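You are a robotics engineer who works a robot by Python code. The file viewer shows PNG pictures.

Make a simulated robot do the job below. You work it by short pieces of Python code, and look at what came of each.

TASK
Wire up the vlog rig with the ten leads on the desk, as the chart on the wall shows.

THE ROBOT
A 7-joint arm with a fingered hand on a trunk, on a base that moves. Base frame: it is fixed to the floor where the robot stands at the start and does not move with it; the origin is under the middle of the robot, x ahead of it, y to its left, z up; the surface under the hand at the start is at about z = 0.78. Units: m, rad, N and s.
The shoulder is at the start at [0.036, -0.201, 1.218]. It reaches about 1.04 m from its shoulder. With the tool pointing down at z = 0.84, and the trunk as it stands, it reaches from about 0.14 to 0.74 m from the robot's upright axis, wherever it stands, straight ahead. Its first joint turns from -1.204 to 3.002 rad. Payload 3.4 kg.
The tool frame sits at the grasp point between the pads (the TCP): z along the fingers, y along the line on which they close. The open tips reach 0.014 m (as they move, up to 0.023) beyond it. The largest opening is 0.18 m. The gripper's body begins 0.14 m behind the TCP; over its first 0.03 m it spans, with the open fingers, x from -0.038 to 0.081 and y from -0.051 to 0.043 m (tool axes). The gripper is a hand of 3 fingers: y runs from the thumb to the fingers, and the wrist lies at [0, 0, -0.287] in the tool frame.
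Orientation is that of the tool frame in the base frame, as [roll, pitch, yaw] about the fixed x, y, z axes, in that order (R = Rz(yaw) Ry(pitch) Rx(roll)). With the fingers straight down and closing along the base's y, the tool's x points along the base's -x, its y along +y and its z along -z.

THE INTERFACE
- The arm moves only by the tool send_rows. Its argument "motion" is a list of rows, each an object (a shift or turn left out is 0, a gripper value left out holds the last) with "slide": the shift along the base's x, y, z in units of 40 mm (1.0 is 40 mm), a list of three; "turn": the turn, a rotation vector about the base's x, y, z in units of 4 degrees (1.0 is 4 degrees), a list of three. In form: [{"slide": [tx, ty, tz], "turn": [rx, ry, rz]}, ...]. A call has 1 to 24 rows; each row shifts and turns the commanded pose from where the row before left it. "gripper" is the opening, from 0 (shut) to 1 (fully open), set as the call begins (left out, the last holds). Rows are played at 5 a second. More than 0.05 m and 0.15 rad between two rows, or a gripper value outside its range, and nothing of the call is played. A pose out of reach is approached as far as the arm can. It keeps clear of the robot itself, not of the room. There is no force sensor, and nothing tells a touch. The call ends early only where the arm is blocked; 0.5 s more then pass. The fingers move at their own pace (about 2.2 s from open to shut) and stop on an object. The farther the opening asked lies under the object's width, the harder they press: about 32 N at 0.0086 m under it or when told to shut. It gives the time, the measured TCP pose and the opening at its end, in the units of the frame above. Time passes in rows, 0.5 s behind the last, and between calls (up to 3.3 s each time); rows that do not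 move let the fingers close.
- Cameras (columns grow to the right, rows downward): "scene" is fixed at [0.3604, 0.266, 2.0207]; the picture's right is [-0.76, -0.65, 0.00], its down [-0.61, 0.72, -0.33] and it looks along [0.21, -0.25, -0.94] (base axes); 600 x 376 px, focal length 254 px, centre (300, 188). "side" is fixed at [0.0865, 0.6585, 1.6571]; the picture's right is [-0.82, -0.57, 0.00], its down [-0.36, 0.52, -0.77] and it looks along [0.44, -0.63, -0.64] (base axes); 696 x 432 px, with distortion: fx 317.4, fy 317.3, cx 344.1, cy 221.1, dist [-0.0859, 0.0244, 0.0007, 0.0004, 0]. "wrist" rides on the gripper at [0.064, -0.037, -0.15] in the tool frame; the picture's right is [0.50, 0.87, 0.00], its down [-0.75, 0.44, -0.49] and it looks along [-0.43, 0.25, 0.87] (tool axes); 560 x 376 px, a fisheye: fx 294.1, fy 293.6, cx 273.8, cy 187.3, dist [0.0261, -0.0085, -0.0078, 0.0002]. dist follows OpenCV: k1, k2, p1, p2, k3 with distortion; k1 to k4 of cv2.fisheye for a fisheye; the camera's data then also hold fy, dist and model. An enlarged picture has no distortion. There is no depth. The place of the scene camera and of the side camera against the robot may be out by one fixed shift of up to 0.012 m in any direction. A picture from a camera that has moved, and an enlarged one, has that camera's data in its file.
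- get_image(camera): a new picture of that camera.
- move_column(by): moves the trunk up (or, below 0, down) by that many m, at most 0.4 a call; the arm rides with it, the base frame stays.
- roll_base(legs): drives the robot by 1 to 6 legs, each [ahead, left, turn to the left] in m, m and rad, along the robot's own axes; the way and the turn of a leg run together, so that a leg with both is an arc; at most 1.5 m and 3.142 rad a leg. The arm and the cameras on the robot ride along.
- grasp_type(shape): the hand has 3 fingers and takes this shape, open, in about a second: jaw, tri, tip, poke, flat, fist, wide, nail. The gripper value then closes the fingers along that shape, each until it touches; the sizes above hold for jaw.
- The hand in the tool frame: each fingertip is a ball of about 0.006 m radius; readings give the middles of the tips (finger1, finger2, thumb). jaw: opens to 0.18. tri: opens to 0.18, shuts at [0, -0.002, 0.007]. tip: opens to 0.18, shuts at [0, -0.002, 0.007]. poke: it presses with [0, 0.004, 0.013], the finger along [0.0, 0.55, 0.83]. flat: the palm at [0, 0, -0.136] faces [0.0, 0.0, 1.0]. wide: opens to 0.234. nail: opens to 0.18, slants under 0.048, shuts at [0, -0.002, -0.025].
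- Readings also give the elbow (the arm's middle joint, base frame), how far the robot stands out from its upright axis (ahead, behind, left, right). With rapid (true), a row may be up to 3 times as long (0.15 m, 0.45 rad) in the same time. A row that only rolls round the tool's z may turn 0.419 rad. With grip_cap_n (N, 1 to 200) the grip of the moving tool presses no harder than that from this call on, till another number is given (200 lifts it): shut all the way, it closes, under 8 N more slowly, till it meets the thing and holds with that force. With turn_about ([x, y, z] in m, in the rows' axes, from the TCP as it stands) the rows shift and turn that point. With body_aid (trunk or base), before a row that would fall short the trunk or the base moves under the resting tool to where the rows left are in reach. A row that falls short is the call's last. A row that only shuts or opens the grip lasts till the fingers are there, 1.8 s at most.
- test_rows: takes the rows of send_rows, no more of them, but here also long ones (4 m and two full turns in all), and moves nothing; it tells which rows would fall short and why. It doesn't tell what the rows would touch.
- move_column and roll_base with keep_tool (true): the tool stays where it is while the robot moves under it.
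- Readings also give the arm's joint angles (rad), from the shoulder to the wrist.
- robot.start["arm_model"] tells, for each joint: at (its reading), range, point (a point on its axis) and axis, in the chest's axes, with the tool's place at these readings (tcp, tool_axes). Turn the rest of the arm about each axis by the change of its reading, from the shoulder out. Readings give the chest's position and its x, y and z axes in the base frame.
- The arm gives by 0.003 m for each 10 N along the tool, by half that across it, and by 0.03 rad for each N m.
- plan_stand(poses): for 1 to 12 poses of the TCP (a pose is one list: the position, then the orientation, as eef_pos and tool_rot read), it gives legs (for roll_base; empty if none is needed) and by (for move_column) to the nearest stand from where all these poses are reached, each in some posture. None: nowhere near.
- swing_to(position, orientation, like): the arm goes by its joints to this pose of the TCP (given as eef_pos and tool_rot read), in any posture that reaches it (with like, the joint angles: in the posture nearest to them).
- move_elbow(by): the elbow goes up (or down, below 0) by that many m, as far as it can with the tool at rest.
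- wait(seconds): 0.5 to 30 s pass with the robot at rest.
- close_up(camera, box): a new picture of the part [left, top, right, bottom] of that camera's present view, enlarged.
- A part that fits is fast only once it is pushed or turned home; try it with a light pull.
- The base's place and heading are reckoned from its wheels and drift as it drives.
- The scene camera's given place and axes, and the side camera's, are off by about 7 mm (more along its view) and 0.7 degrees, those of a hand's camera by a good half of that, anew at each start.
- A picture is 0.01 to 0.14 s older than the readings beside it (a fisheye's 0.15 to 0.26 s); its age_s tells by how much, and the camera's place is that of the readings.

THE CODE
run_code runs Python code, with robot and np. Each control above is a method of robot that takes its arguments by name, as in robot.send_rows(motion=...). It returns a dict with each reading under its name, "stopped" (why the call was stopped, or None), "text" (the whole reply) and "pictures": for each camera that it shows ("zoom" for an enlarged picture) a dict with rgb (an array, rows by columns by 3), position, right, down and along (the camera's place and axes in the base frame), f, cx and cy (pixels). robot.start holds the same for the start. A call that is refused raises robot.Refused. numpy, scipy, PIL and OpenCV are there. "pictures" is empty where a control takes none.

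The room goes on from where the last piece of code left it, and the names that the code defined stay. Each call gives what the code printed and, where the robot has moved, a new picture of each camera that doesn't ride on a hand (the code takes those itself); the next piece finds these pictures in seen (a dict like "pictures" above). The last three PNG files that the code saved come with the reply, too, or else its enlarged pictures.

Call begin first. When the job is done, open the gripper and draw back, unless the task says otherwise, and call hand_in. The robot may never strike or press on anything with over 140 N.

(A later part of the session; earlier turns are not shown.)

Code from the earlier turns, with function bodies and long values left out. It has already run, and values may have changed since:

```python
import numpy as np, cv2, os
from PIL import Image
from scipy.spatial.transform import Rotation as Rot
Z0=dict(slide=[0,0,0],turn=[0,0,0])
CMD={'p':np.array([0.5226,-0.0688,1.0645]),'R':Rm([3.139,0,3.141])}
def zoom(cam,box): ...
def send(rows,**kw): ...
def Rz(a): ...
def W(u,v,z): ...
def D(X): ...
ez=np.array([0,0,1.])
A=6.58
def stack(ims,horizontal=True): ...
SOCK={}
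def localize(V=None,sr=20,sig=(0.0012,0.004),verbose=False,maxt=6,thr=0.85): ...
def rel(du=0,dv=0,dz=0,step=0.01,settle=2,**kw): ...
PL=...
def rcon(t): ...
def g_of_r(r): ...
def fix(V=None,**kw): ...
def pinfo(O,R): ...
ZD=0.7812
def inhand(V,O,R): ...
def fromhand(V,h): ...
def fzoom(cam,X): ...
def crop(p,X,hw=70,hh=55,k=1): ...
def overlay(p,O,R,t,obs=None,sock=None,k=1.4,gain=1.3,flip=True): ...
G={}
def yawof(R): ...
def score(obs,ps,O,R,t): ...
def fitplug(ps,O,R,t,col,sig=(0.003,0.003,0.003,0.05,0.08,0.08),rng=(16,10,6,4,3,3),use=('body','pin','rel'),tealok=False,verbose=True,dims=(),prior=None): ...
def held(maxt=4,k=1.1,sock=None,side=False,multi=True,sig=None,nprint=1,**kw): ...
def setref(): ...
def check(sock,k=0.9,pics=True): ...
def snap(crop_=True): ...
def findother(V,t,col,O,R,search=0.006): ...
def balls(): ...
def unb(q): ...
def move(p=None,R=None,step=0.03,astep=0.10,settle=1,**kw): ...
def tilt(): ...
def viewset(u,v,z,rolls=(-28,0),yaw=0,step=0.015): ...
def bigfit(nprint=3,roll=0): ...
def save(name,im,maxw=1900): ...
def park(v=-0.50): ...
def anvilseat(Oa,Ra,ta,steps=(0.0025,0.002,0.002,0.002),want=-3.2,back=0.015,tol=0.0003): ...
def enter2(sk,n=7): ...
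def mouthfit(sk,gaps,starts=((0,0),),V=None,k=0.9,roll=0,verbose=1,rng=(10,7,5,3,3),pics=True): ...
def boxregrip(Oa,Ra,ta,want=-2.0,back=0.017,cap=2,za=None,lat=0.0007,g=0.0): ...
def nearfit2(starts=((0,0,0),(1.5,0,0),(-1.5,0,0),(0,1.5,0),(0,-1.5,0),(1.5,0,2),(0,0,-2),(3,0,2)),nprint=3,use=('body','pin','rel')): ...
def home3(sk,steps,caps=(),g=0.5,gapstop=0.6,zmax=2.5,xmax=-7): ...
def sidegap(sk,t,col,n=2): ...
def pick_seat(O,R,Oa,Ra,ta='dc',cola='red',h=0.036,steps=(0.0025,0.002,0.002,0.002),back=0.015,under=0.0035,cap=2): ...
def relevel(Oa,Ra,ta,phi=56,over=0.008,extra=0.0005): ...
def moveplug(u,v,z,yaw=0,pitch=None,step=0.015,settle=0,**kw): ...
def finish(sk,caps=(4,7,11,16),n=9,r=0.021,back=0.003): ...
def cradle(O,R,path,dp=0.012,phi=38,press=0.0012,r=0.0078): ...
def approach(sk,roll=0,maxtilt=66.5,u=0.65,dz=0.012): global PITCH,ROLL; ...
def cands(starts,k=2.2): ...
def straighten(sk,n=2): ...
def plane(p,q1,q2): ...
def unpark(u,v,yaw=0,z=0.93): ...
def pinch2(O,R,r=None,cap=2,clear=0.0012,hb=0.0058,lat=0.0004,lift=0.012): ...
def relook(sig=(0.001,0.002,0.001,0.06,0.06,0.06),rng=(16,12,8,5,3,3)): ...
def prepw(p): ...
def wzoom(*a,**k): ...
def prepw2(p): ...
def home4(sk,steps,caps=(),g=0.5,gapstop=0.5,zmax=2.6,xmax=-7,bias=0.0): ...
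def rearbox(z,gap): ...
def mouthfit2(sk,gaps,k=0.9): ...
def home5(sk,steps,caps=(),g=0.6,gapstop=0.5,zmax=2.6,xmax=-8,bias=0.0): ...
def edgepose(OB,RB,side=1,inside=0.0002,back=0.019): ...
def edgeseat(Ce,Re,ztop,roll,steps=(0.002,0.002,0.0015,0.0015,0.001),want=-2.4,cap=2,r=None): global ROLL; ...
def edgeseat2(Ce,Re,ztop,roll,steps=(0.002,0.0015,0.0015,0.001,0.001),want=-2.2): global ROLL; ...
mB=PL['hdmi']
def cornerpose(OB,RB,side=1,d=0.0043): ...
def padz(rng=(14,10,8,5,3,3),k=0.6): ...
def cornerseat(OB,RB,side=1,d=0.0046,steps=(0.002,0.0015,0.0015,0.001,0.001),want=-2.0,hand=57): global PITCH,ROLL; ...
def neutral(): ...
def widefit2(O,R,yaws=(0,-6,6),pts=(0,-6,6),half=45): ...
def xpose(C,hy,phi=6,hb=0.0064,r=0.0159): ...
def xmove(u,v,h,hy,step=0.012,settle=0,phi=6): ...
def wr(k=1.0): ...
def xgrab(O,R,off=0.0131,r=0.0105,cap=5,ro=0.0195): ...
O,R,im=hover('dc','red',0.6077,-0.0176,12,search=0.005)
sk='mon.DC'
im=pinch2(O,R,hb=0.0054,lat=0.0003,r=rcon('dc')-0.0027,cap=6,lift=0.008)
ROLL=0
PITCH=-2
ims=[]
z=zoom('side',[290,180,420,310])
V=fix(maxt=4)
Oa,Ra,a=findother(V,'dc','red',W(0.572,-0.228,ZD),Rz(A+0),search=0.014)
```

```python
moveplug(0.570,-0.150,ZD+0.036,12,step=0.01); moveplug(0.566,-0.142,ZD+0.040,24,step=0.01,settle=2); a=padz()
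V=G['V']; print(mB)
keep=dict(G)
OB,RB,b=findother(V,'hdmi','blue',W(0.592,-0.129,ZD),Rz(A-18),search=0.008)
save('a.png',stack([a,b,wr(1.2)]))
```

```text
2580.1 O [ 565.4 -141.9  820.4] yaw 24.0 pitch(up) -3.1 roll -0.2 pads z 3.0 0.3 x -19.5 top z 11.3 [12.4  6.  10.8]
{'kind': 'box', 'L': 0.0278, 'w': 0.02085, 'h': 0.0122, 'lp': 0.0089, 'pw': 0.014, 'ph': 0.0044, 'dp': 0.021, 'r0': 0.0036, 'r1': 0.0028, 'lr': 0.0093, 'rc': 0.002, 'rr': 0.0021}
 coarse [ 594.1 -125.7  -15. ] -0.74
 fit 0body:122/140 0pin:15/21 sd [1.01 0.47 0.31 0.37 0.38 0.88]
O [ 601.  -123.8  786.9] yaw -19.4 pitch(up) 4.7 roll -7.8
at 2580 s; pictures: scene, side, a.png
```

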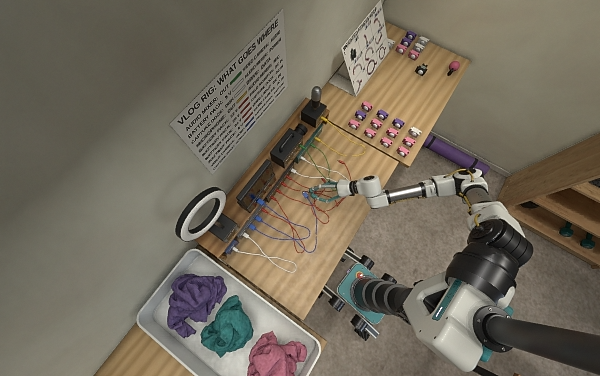

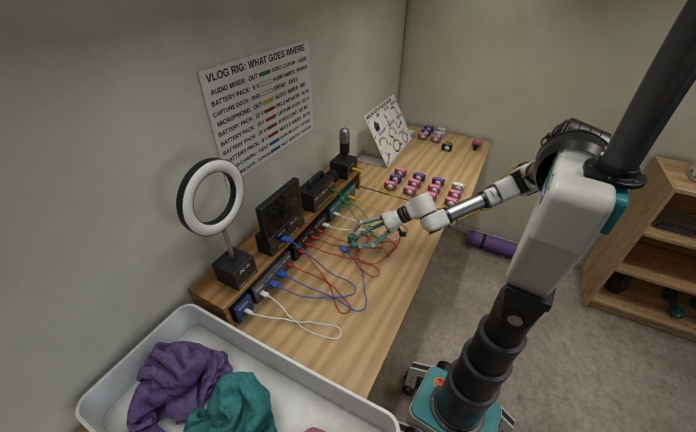

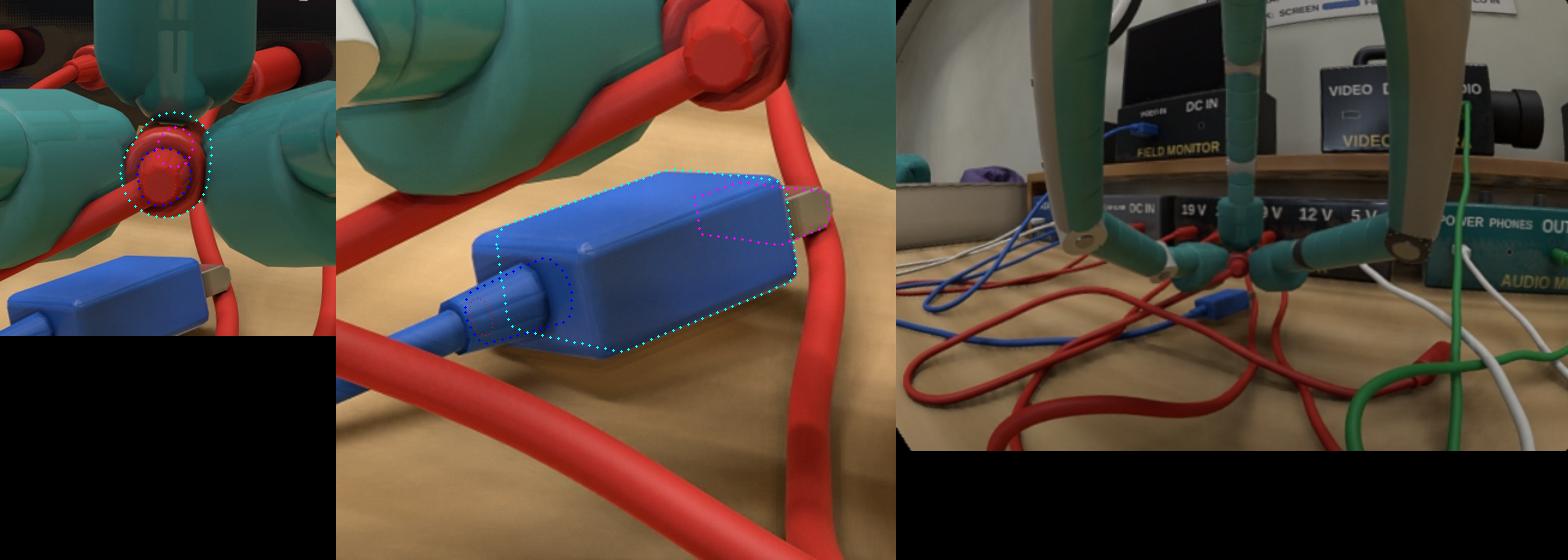

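```python
def flatfit(V,t,col,u,v,yaw,side_=True,span=0.006):
    z0=ZD+PL[t]['h']/2; X=W(u,v,z0)-Rz(A+yaw)[:,0]*0.014; z=wzoom(V,X,min(90,max(36,294*0.028/np.linalg.norm(X-V['pos'])))); ps=[z]
    if side_: ps.append(crop(fzoom('side',X),X,70,56))
    res=[]
    for du in (-span,0,span):
        for dy in (-6,0,6):
            try:
                O1,R1,obs=fitplug(ps,W(u+du,v,z0),Rz(A+yaw+dy),t,col,sig=(0.004,0.004,0.0002,0.002,0.002,0.1),rng=(20,14,8,5,3,3),verbose=False); res.append((score(obs,ps,O1,R1,t),O1,R1))
            except Exception: pass
    res.sort(key=lambda a:-a[0])
    for s,o,r in res[:3]: print(int(s),pinfo(o,r))
    _,O1,R1=res[0]
    return O1,R1,stack([overlay(z,O1,R1,t,k=1.0,gain=1.4)]+[overlay(p,O1,R1,t,k=6,flip=False) for p in ps[1:]])
OB,RB,b=flatfit(V,'hdmi','blue',0.594,-0.127,-17); save('a.png',b)
```

```text
202 O [ 589.3 -128.1  788.5] yaw -8.6 pitch(up) -0.1 roll 0.0
197 O [ 587.8 -131.5  788.4] yaw -21.9 pitch(up) -0.0 roll 0.0
189 O [ 589.3 -128.2  788.5] yaw -8.8 pitch(up) -0.0 roll 0.0
at 2580 s; pictures: a.png
```

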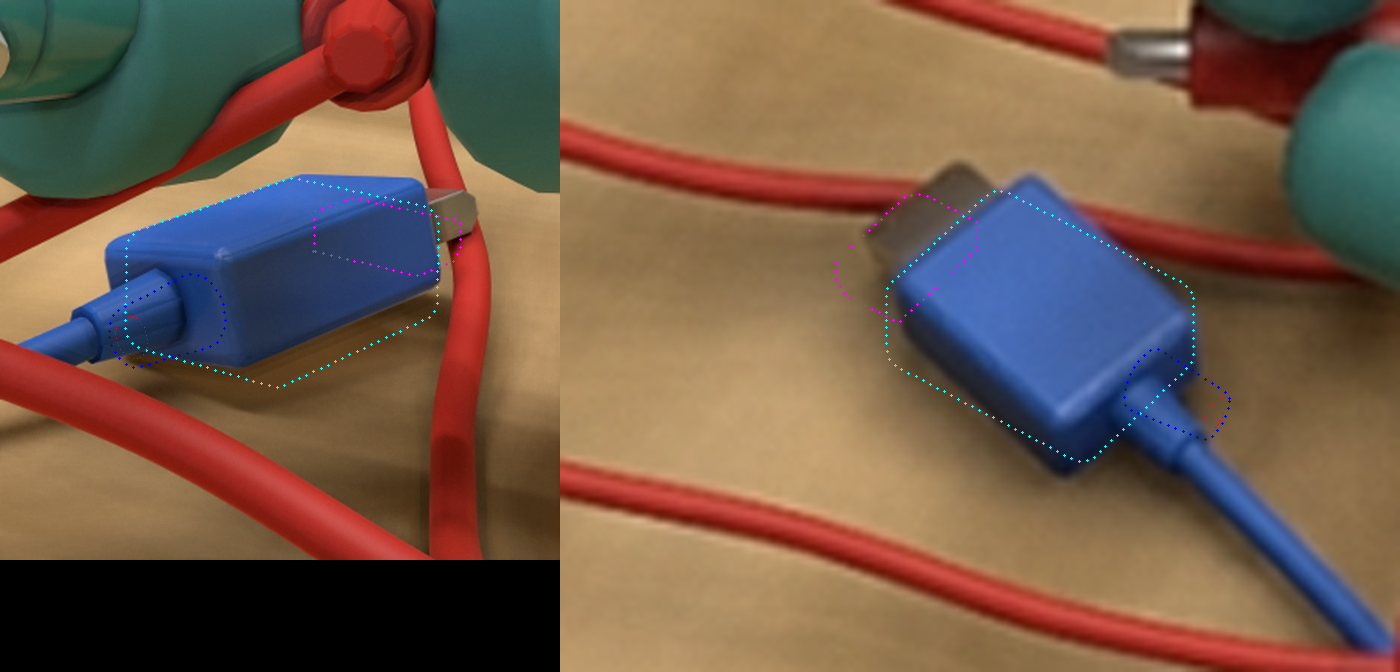

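```python
def freefit(V,t,col,u,v,yaw,z0=None,rolls=(-10,0),pitches=(0,4),dus=(-0.003,0.003),dys=(0,)):
    z0=z0 or ZD+PL[t]['h']/2+0.002; X=W(u,v,z0)-Rz(A+yaw)[:,0]*0.014; z=wzoom(V,X,min(90,max(36,294*0.028/np.linalg.norm(X-V['pos'])))); ps=[z,crop(fzoom('side',X),X,70,56)]
    res=[]
    for du in dus:
      for ro in rolls:
        for pi in pitches:
          for dy in dys:
            try:
                O1,R1,obs=fitplug(ps,W(u+du,v,z0),Rz(A+yaw+dy)@Rot.from_euler('yx',[-pi,ro],degrees=True).as_matrix(),t,col,sig=(0.004,0.004,0.002,0.15,0.1,0.1),rng=(16,12,8,5,3,3),verbose=False); res.append((score(obs,ps,O1,R1,t),O1,R1))
            except Exception: pass
    res.sort(key=lambda a:-a[0])
    for s,o,r in res[:3]: print(int(s),pinfo(o,r))
    _,O1,R1=res[0]
    return O1,R1,stack([overlay(z,O1,R1,t,k=1.0,gain=1.4)]+[overlay(p,O1,R1,t,k=6,flip=False) for p in ps[1:]])
OB,RB,b=freefit(V,'hdmi','blue',0.589,-0.131,-22); save('a.png',b)
```

```text
467 O [ 587.2 -130.3  791.2] yaw -20.9 pitch(up) 5.2 roll -11.5
463 O [ 587.2 -130.2  791.2] yaw -21.0 pitch(up) 5.2 roll -11.5
441 O [ 587.3 -130.3  791.3] yaw -20.8 pitch(up) 5.2 roll -11.6
at 2580 s; pictures: a.png
```

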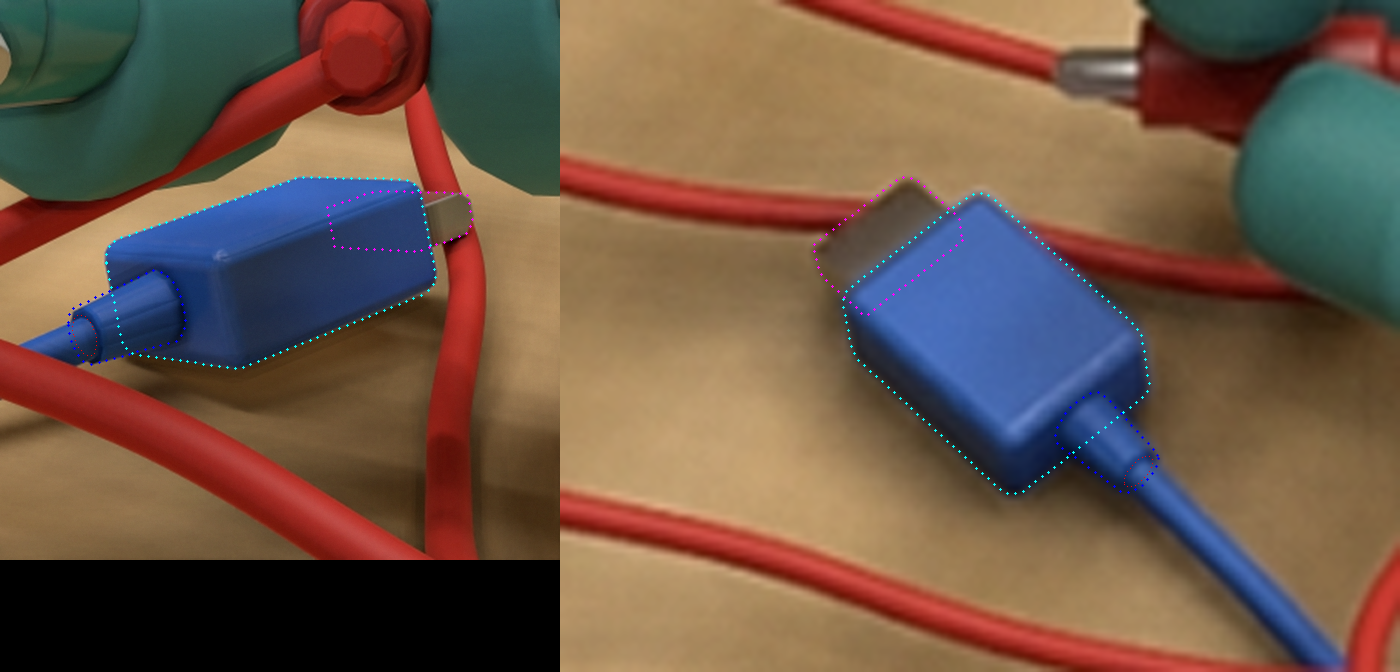

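```python
def corner_go(OB,RB,side=1,d=0.0046,hand=57):
    global ROLL,PITCH
    m=PL['dc']; ROLL=0; PITCH=hand-tilt(); Cc,Rh=cornerpose(OB,RB,side,d); a,nrm=Rh[:,0],Rh[:,1]; yaw=yawof(Rh); z=OB[2]+0.0061+m['h']/2
    px=-G['b'][[0,2],0].mean()/1000; Od=D(Cc+a*px); zf=z+px*np.sin(np.radians(PITCH)); print('PITCH %.1f yaw %.1f'%(PITCH,yaw),Od)
    moveplug(Od[0],Od[1],zf+0.011,yaw,step=0.006,settle=3); fix(maxt=3); moveplug(Od[0],Od[1],zf+0.006,yaw,step=0.003,settle=3)
    def err():
        O,R=fromhand(G['V'],G['H']); P_=O-R[:,0]*px; return (P_-Cc)@a,(P_-Cc)@nrm,P_[2]-z
    G['cerr']=err; G['cax']=(a,nrm)
    for i in range(5):
        G['V']=fix(maxt=3); ea,en,h=err(); print('  ax %.2f lat %.2f h %.2f'%(ea*1000,en*1000,h*1000))
        if max(abs(ea)*0.7,abs(en))<0.00045 or i==4: break
        move(CMD['p']-(nrm*en+a*ea)*0.8,CMD['R'],settle=2)
    ims=[snap()]; rel(dz=-h+0.0003,step=0.001,settle=2); ims.append(padz()); print(np.array(err())*1000); ims.append(snap()); return stack(ims)
print('tilt',tilt())
Rl=Rz(A+yawof(RB)); OBf=OB-Rl[:,1]*0.0014; OBf[2]=ZD+0.0061
im=corner_go(OBf,Rl,side=-1); 
zs=crop(fzoom('side',OBf),OBf,90,70); save('a.png',stack([im,cv2.resize(zs['rgb'],None,fx=4,fy=4,interpolation=cv2.INTER_CUBIC)]))
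```

```text
tilt 58.505619127592716
PITCH -1.5 yaw 24.1 [ 0.579  -0.1216  0.7873]
  ax 0.28 lat 0.20 h 6.24
2582.9 sides [12.4 10.8] top 5.9 z [7.4 6.1 7.6] 0.0111
2584.6 O [ 578.5 -121.8  800.3] yaw 24.2 pitch(up) 1.1 roll 0.2 pads z 2.9 0.2 x -19.3 top z 11.0 [12.4  6.  10.8]
[-0.4973  0.0039  0.6127]
2584.6 sides [12.4 10.8] top 5.9 z [7.4 6.1 7.6] 0.0111
at 2585 s; pictures: scene, side, a.png
```

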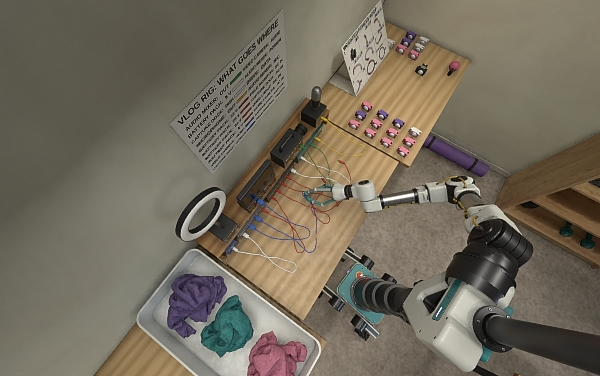

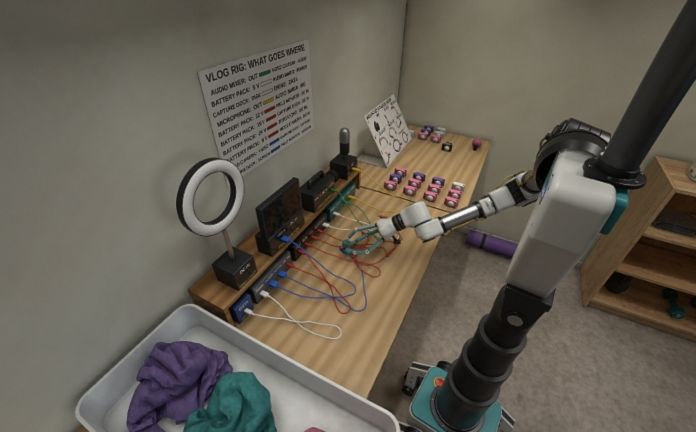

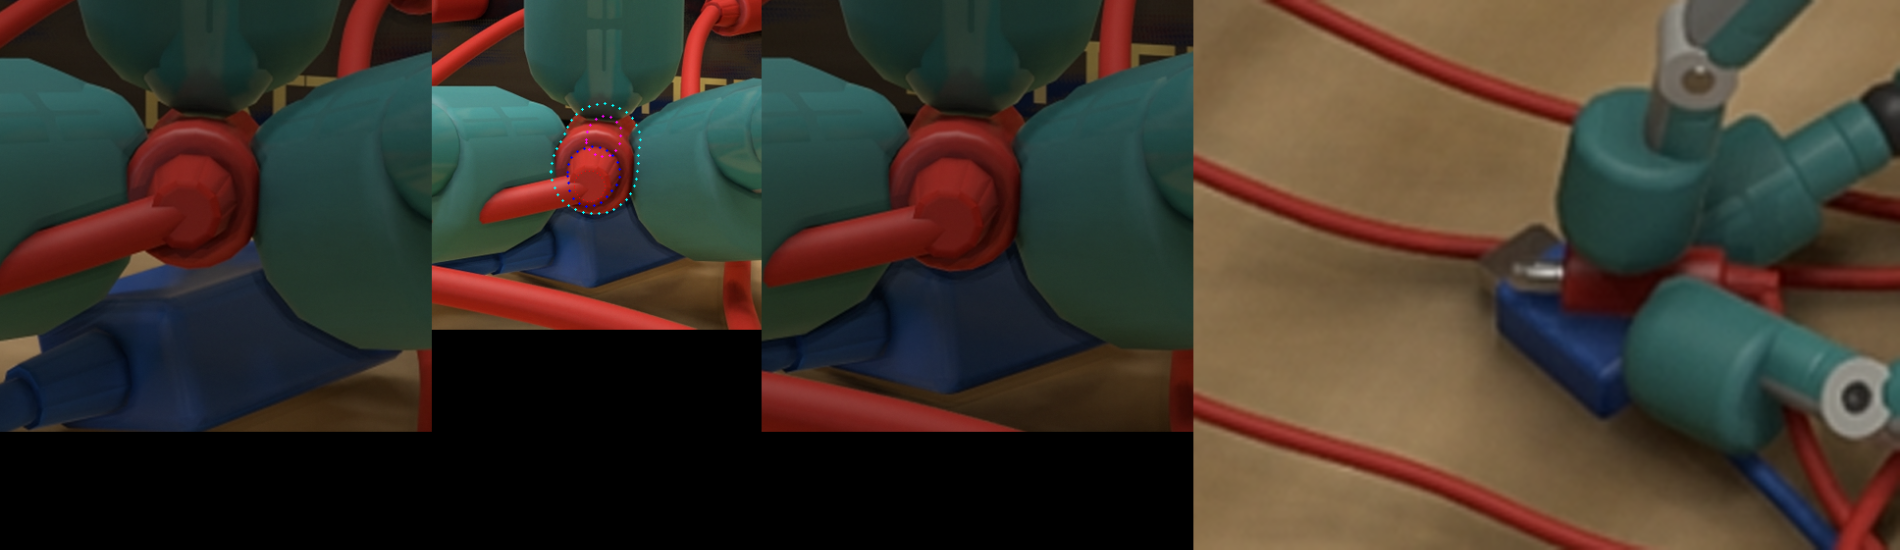

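```python
def corner_press(steps,want=-2.0):
    err=G['cerr']; a,nrm=G['cax']; ims=[]
    for dz in steps:
        ea,en,h=err()
        move(CMD['p']-ez*dz-nrm*float(np.clip(en,-0.001,0.001))*0.5,CMD['R'],step=0.001,settle=2); p0=CMD['p'].copy(); R0=CMD['R'].copy()
        O_,R_=G['O'].copy(),G['R'].copy(); V=localize(maxt=3); G['H']=inhand(V,O_,R_); im=padz(); CMD['p'],CMD['R']=p0,R0
        if im is None: break
        print('  ax %.2f lat %.2f h %.2f'%tuple(np.array(err())*1000)); ims.append(snap())
        if G['b'][[0,2],2].mean()<want or err()[2]<-0.002: break
    return stack(ims)
rel(dz=-0.0008,step=0.001,settle=1)
send([Z0],gripper=g_of_r(rcon('dc')-0.0031),grip_cap_n=2); send([Z0]*3); s0=snap()
im=corner_press((0.0012,0.0012,0.001)); save('a.png',stack([s0,im]))
```

```text
2586.5 sides [12.4 10.5] top 9.3 z [7.4 6.6 8.8] 0.0084
2587.4 O [ 578.5 -121.9  800.6] yaw 24.4 pitch(up) 5.9 roll 0.2 pads z 0.5 -0.2 x -18.4 top z 12.6 [12.6  9.3 10.5]
  ax -0.48 lat -0.18 h -0.65
2587.4 sides [12.6 10.5] top 9.3 z [8.9 6.6 8.8] 0.0083
2589.3 O [ 578.4 -121.7  801. ] yaw 23.7 pitch(up) 5.1 roll 0.3 pads z 1.4 -1.0 x -18.1 top z 11.8 [12.5  9.3 10.5]
  ax -0.57 lat 0.25 h -0.08
2589.3 sides [12.5 10.5] top 9.3 z [8.1 6.6 8.8] 0.0083
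2590.2 O [ 578.4 -122.   800.5] yaw 23.4 pitch(up) 3.8 roll 0.3 pads z 1.2 -1.8 x -18.1 top z 11.2 [11.7  9.3 10.5]
  ax -0.67 lat 0.10 h -0.05
2590.2 sides [11.7 10.5] top 9.3 z [7.2 6.6 8.8] 0.0084
at 2590 s; pictures: scene, side, a.png
```

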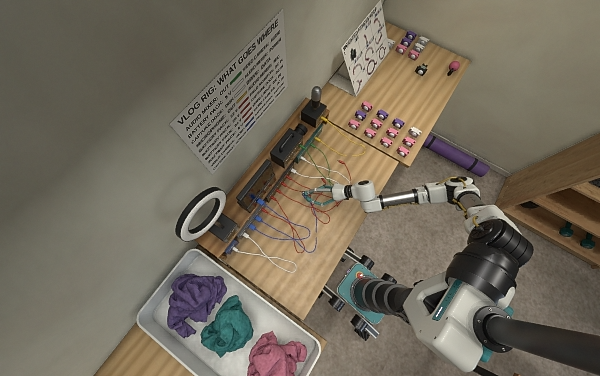

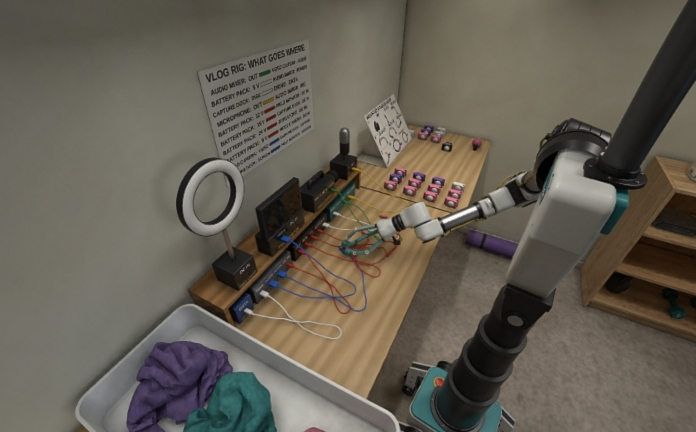

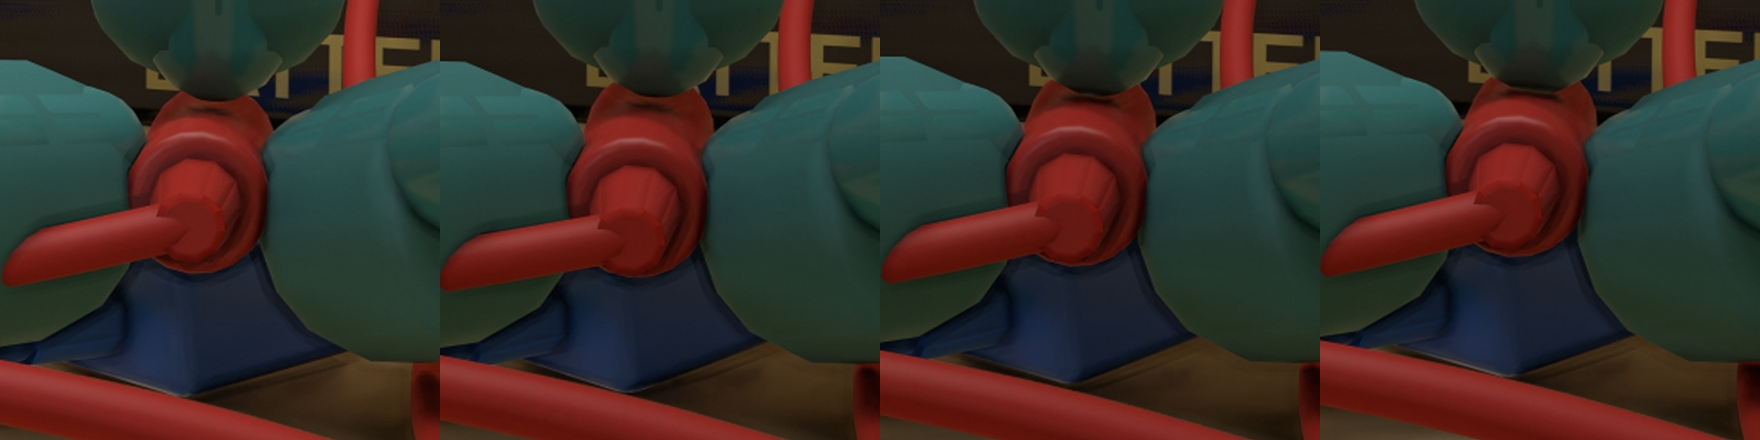

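```python
im=corner_press((0.0012,0.0012,0.001),want=-1.8); save('a.png',im); print(tilt())
```

```text
2591.1 O [ 578.7 -121.8  800. ] yaw 23.1 pitch(up) 2.3 roll 0.3 pads z 0.4 -2.5 x -18.3 top z 11.1 [11.7 10.3 10.5]
  ax -0.33 lat 0.21 h -0.11
2591.1 sides [11.7 10.5] top 10.3 z [7.2 7.3 8.8] 0.0084
2592.0 O [ 578.8 -121.9  799.8] yaw 22.5 pitch(up) 1.9 roll 0.3 pads z -0.2 -3.1 x -18.5 top z 10.5 [11.7 10.3 10.5]
  ax -0.28 lat 0.36 h -0.14
2592.0 sides [11.7 10.5] top 10.3 z [7.2 7.3 8.8] 0.0083
2592.9 O [ 579.1 -121.6  799.2] yaw 22.1 pitch(up) 0.6 roll 0.4 pads z -1.4 -4.3 x -18.5 top z 10.4 [11.7 11.1 10.5]
  ax 0.08 lat 0.56 h -0.28
2592.9 sides [11.7 10.5] top 11.1 z [7.2 6.9 8.8] 0.0085
56.535105057242255
at 2593 s; pictures: scene, side, a.png
```

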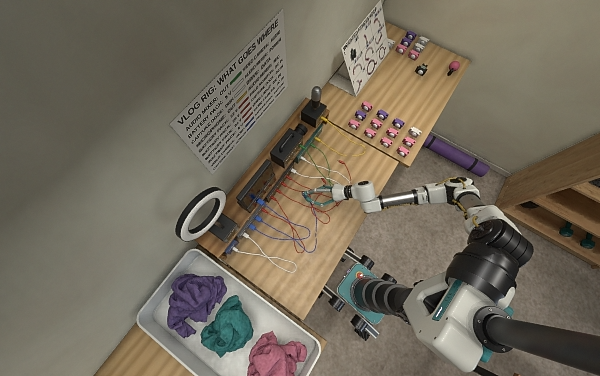

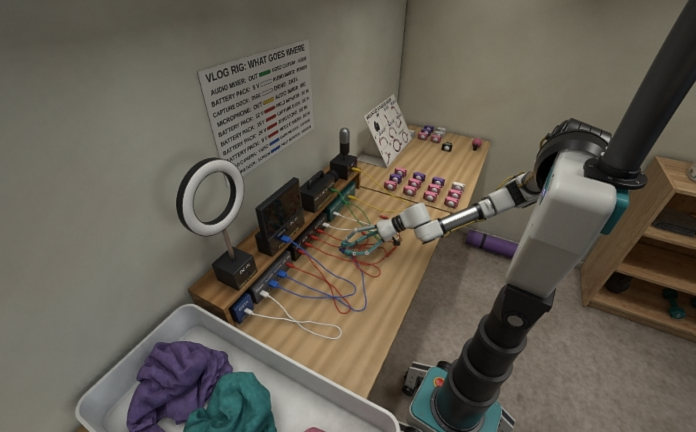

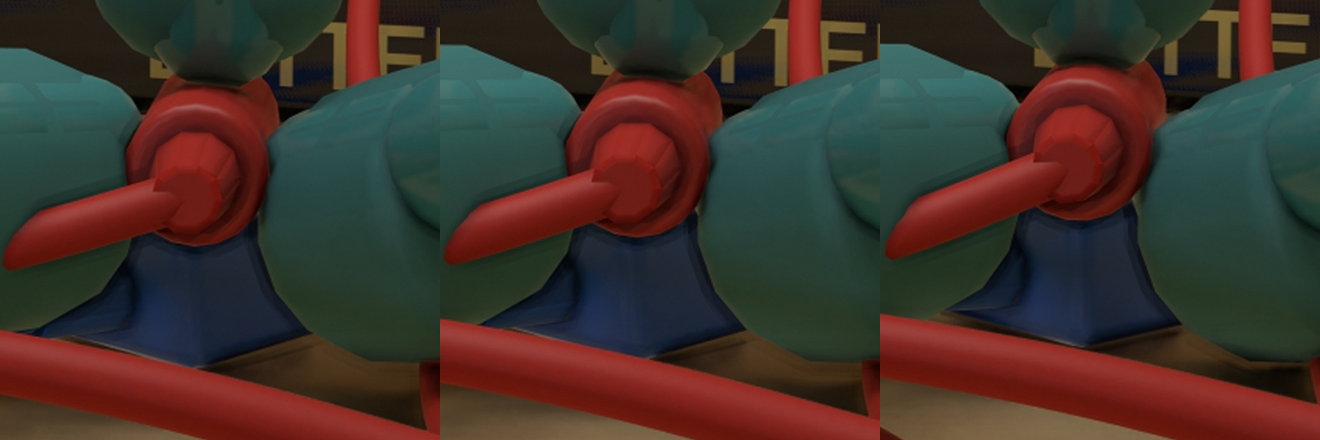

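```python
PITCH=0
send([Z0]*2,grip_cap_n=3)
rel(dz=0.006,step=0.002,settle=0); rel(dz=0.016,step=0.005,settle=3); d=held(side=True); balls(); save('a.png',d); print(tilt())
```

```text
2596.0 sc 222 O [ 579.7 -121.8  816. ] yaw 25.1 pitch(up) -2.5 roll 0.3 [12.1 10.5 10.5] n 80
balls in plug frame [[-20.1, 11.6, -1.1], [-13.0, 1.4, 11.6], [-19.5, -8.9, -2.5]]
59.50603212547843
at 2596 s; pictures: scene, side, a.png
```

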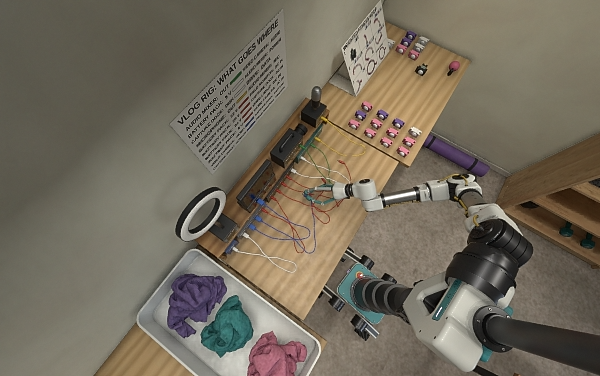

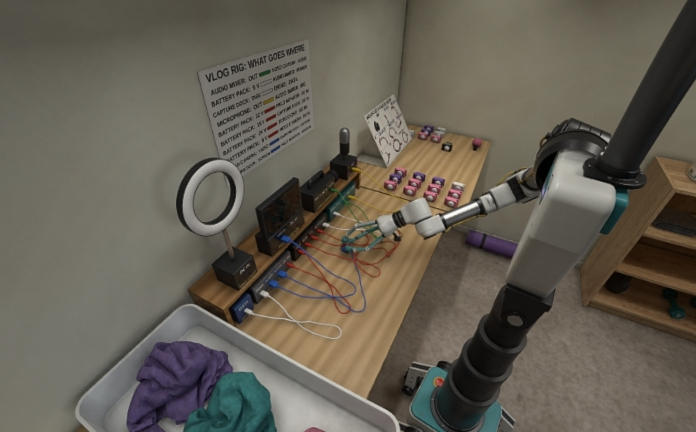

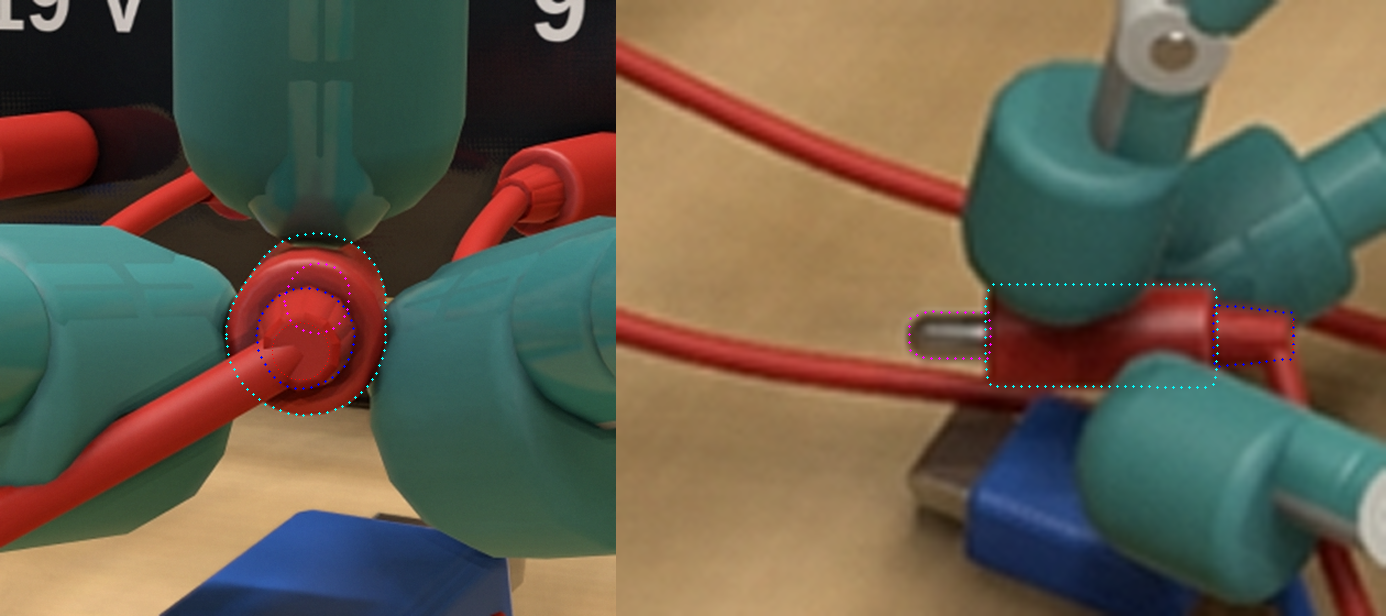

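```python
moveplug(0.59,-0.06,ZD+0.04,10,step=0.012); moveplug(0.60,-0.045,ZD+0.05,5,step=0.012,settle=1); a=padz(); w1=wr(1.2)
moveplug(0.615,-0.05,0.89,5,step=0.012,settle=2); b=padz()
save('a.png',stack([a,w1,b])); z=zoom('side',[270,180,420,320]); Image.fromarray(z['rgb']).save('c.png')
```

```text
2598.8 O [597.4 -46.8 829. ] yaw 6.3 pitch(up) -0.5 roll -0.2 pads z -1.0 -2.5 x -19.6 top z 11.8 [12.1 10.5 10.5]
2600.5 O [615.6 -47.5 887.6] yaw 4.5 pitch(up) 0.5 roll 0.0 pads z -0.9 -2.4 x -19.5 top z 11.7 [12.1 10.5 10.5]
at 2601 s; pictures: scene, side, a.png, c.png
```

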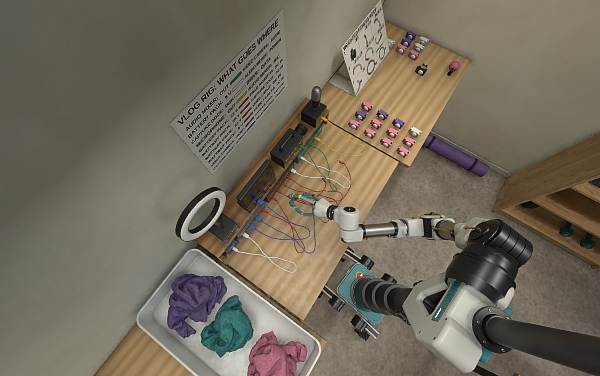

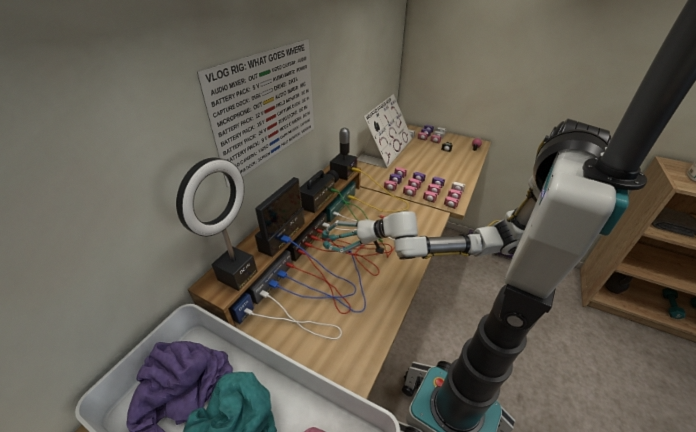

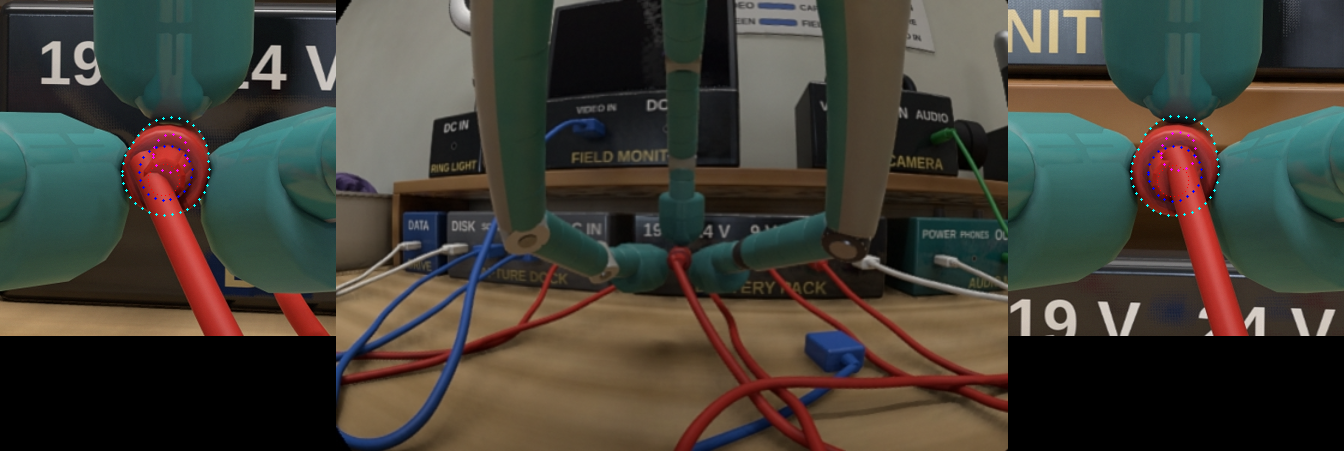

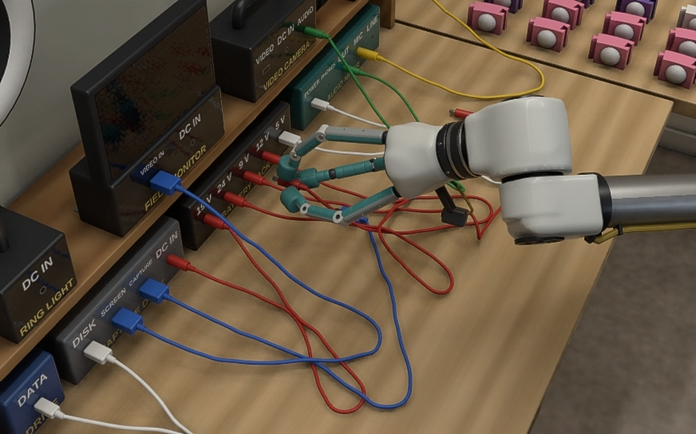

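```python
print(sk,SOCK[sk])
viewset(0.625,-0.03,0.932,yaw=15); im=bigfit(); save('a.png',im)
```

```text
mon.DC [ 0.7121 -0.0182  0.9313]
n [85, 92]
 fit 0body:18/23 0rel:54/61 1body:37/38 1pin:20/21 2body:33/33 2pin:18/19 sd [0.1  0.1  0.08 0.01 0.2  0.24]
sc 420 O [624.3 -29.4 932.1] yaw 14.1 pitch(up) 0.0 roll -0.0
sc 407 O [624.1 -28.8 932.5] yaw 16.7 pitch(up) 2.4 roll 0.2
sc 406 O [624.1 -29.1 932.3] yaw 14.5 pitch(up) 1.1 roll 0.1
balls in plug frame [[-20.4, 11.7, -1.0], [-13.2, 1.4, 11.7], [-19.6, -8.9, -2.5]]
tilt 59.5
at 2606 s; pictures: scene, side, a.png
```

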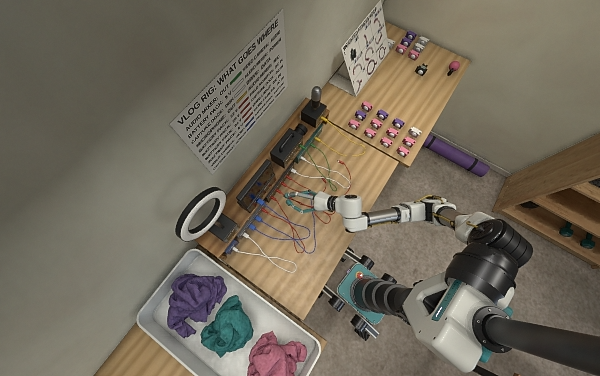

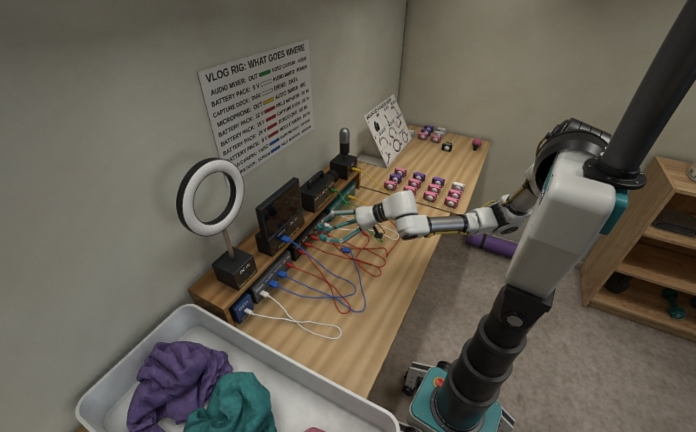

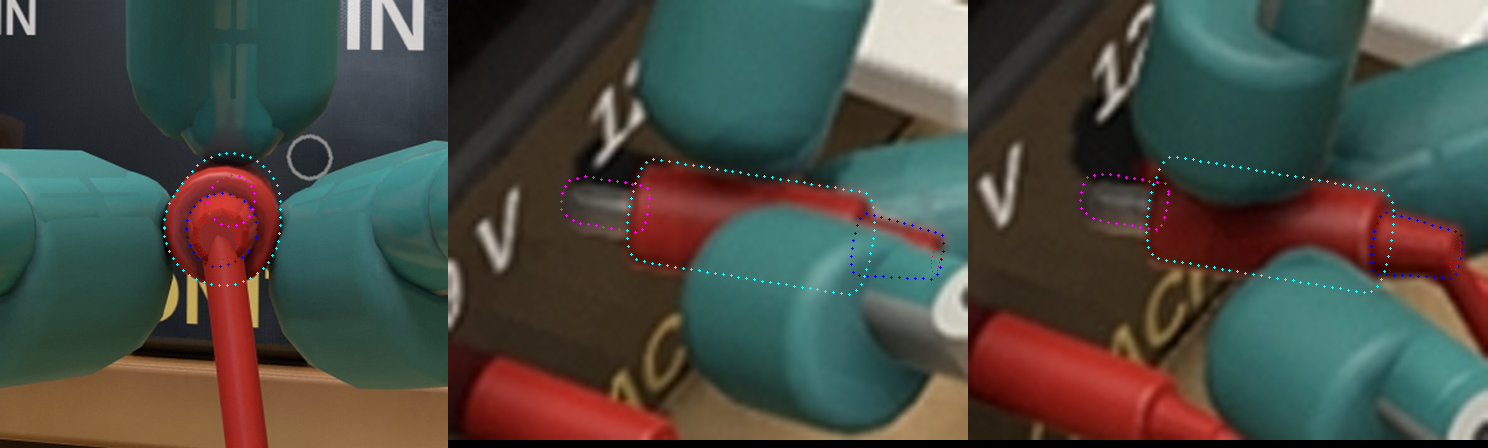

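```python
O1,R1=approach(sk,roll=10,dz=0.004); a=G['im']
res=cands([(0,0),(-1.5,-2),(1.5,2)]); save('b.png',G['im'])
```

```text
PITCH 0.0
2607.7 tip [-53.02  -0.34   3.59] gap 62.0 ypr 0.2 0.0 9.8 rear shift left 0.02 up -0.04 (0.95) [12.1 10.5 10.5] n 111
2609.9 tip [-10.2   -0.39  -0.86] gap 19.2 ypr -0.2 -0.4 10.4 rear shift left 0.03 up -0.05 (0.91) [12.1 10.5 10.5] n 82
2611.2 tip [-5.83 -0.01  0.06] gap 14.8 ypr -0.2 0.4 10.1 rear shift left 0.03 up -0.04 (0.92) [12.1 10.5 10.5] n 80
2612.1 tip [-2.68  0.71  0.31] gap 11.7 ypr -0.2 0.4 10.1 rear shift left 0.03 up -0.04 (0.92) [12.1 10.5 10.5] n 78
2612.8 tip [-2.23  0.6   0.47] gap 11.2 ypr -0.2 0.4 10.1 rear shift left 0.03 up -0.04 (0.92) [12.1 10.5 10.5] n 78
2613.8 tip [-1.59  0.06 -0.08] gap 10.6 ypr -0.2 0.4 10.1 rear shift left 0.03 up -0.04 (0.92) [12.1 10.5 10.5] n 77
2613.8 tip [-1.59  0.06 -0.08] gap 10.6 ypr -0.2 0.4 10.1 rear shift left 0.03 up -0.04 (0.92) [12.1 10.5 10.5] n 77
sc 179 O [700.3 -17.6 930.8] yaw 1.3 pitch(up) -0.7 roll 8.1 tip [-2.88  0.83 -0.66]
sc 177 O [700.1 -17.6 930.8] yaw 1.3 pitch(up) -0.7 roll 10.1 tip [-3.01  0.86 -0.67]
sc 170 O [700.3 -17.6 930.8] yaw 1.2 pitch(up) -0.7 roll 10.1 tip [-2.86  0.82 -0.66]
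0 sc 171 O [700.4 -17.6 930.8] yaw 1.3 pitch(up) -0.7 roll 10.1 tip [-2.8   0.86 -0.67]
1 sc 189 O [700.3 -17.6 930.8] yaw 1.2 pitch(up) -0.7 roll 10.2 tip [-2.83  0.8  -0.66]
2 sc 157 O [700.  -17.4 931.2] yaw 1.8 pitch(up) 0.1 roll 10.1 tip [-3.13  1.1  -0.14]
at 2614 s; pictures: scene, side, a.png, b.png
```

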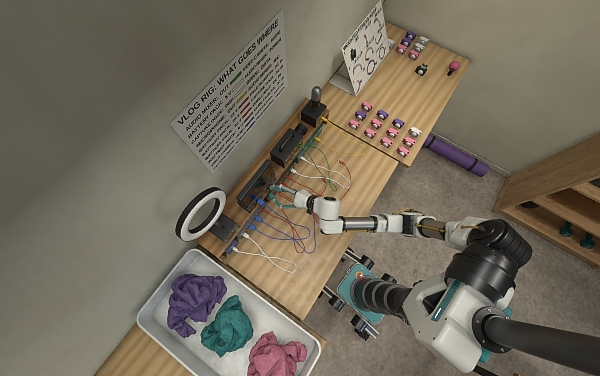

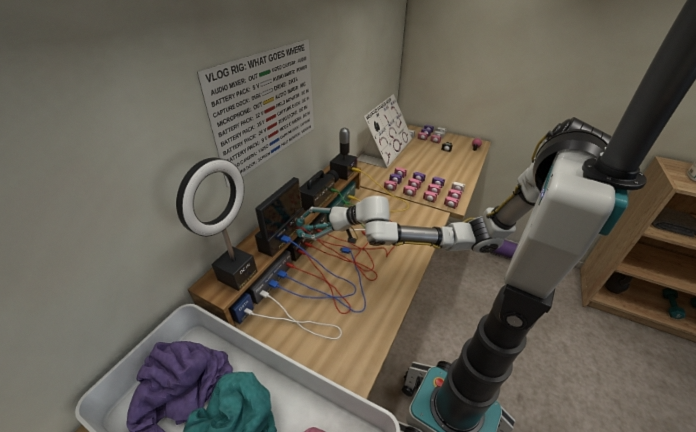

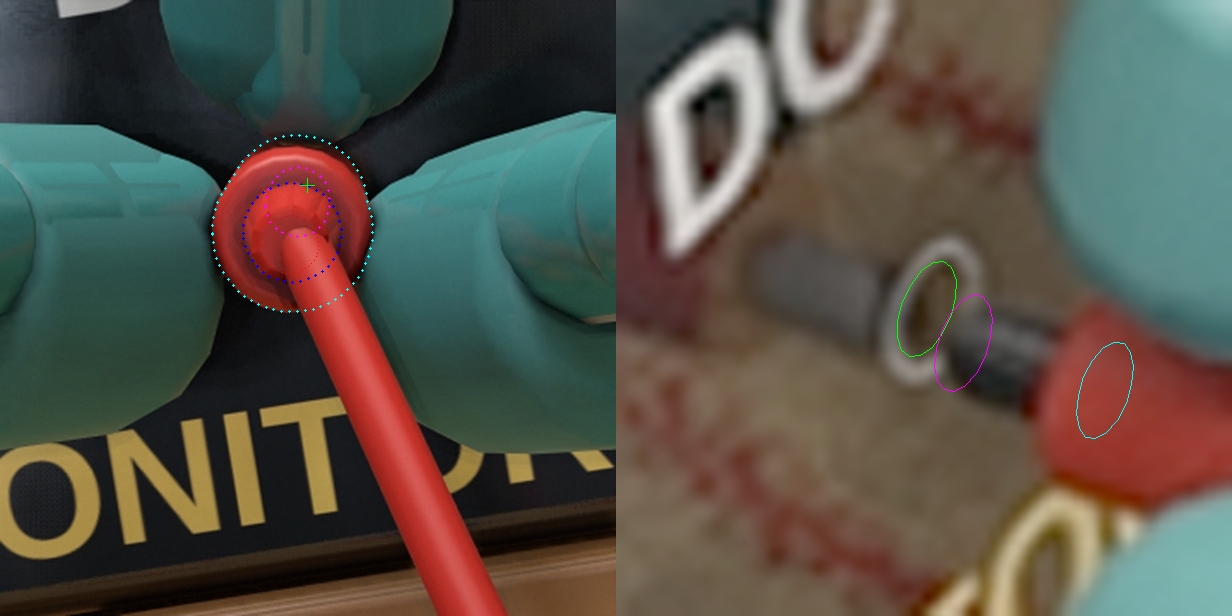

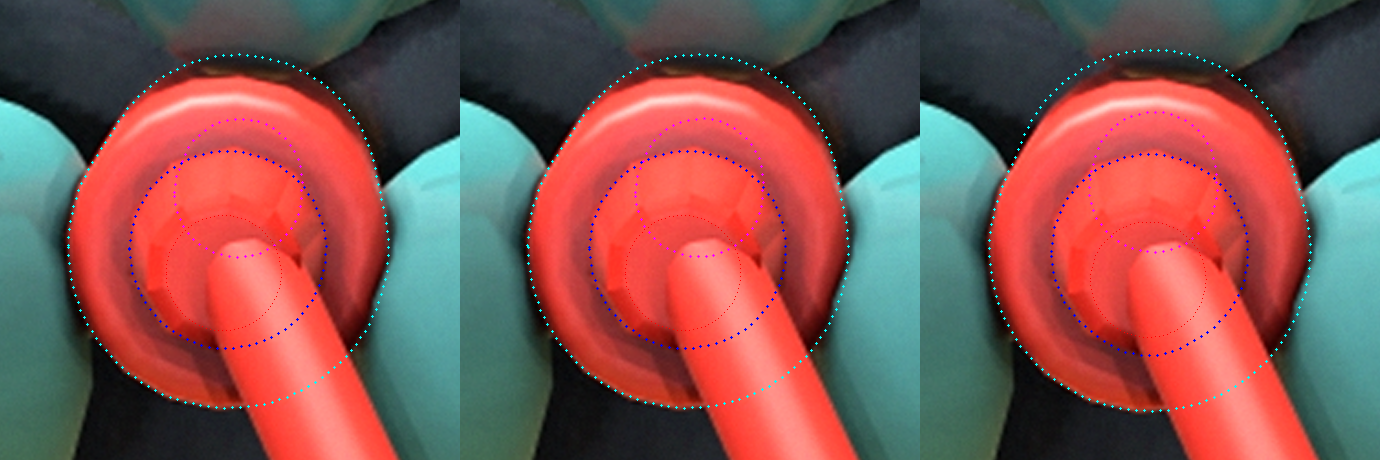

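```python
_,O1,R1=res[1]; G['H']=inhand(G['V'],O1,R1); G['O'],G['R']=O1,R1; setref(); check(sk,pics=False)
im=enter2(sk); save('a.png',im); im=mouthfit(sk,(5,6,7,8)); save('b.png',im)
```

```text
2613.8 tip [-2.83  0.8  -0.66] gap 11.8 ypr 1.2 -0.7 10.2 rear shift left -0.00 up -0.00 (0.99) [12.1 10.5 10.5] n 77
2614.4 tip [-2.44 -0.39 -0.21] gap 11.4 ypr 1.2 -0.7 10.2 rear shift left 0.01 up 0.01 (0.99) [12.1 10.5 10.5] n 75
2615.1 tip [-1.67 -0.58 -0.09] gap 10.7 ypr 1.2 -0.7 10.2 rear shift left 0.00 up 0.00 (0.99) [12.1 10.5 10.5] n 75
2615.8 tip [-1.14 -0.43 -0.24] gap 10.1 ypr 1.2 -0.7 10.2 rear shift left -0.06 up -0.20 (0.96) [12.1 10.5 10.5] n 75
2616.5 tip [-1.    0.06  0.3 ] gap 10.0 ypr 1.2 -0.7 10.2 rear shift left 0.07 up -0.10 (0.99) [12.1 10.5 10.5] n 73
   SIDE gap 10.0 (moved 0.0, z 0.0) ncc 1.00
2617.4 tip [-0.37  0.56  0.35] gap 9.4 ypr 1.2 -0.7 10.2 rear shift left 0.21 up -0.16 (0.97) [12.1 10.5 10.5] n 75
   SIDE gap 9.6 (moved 0.4, z -0.1) ncc 0.99
2618.3 tip [0.06 0.59 0.32] gap 8.9 ypr 1.2 -0.7 10.2 rear shift left 0.22 up -0.21 (0.97) [12.2 10.5 10.5] n 75
   SIDE gap 9.1 (moved 0.9, z -0.5) ncc 0.99
2619.2 tip [0.21 0.49 0.25] gap 8.8 ypr 1.2 -0.7 10.2 rear shift left 0.18 up -0.22 (0.97) [12.2 10.5 10.5] n 74
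   SIDE gap 9.0 (moved 1.0, z -0.6) ncc 0.98
  blocked
balls in plug frame [[-19.7, 11.5, -1.2], [-12.2, 1.2, 11.9], [-18.5, -9.0, -2.4]]
2619.2 MOUTH sc 90 gap 8.3 3] yaw 0.1 pitch(up) -1.0 roll 0.0 rear [-0.06  0.46] pads x -19.7 z 1.1 -3.7 top x -12.8
at 2619 s; pictures: scene, side, a.png, b.png
```

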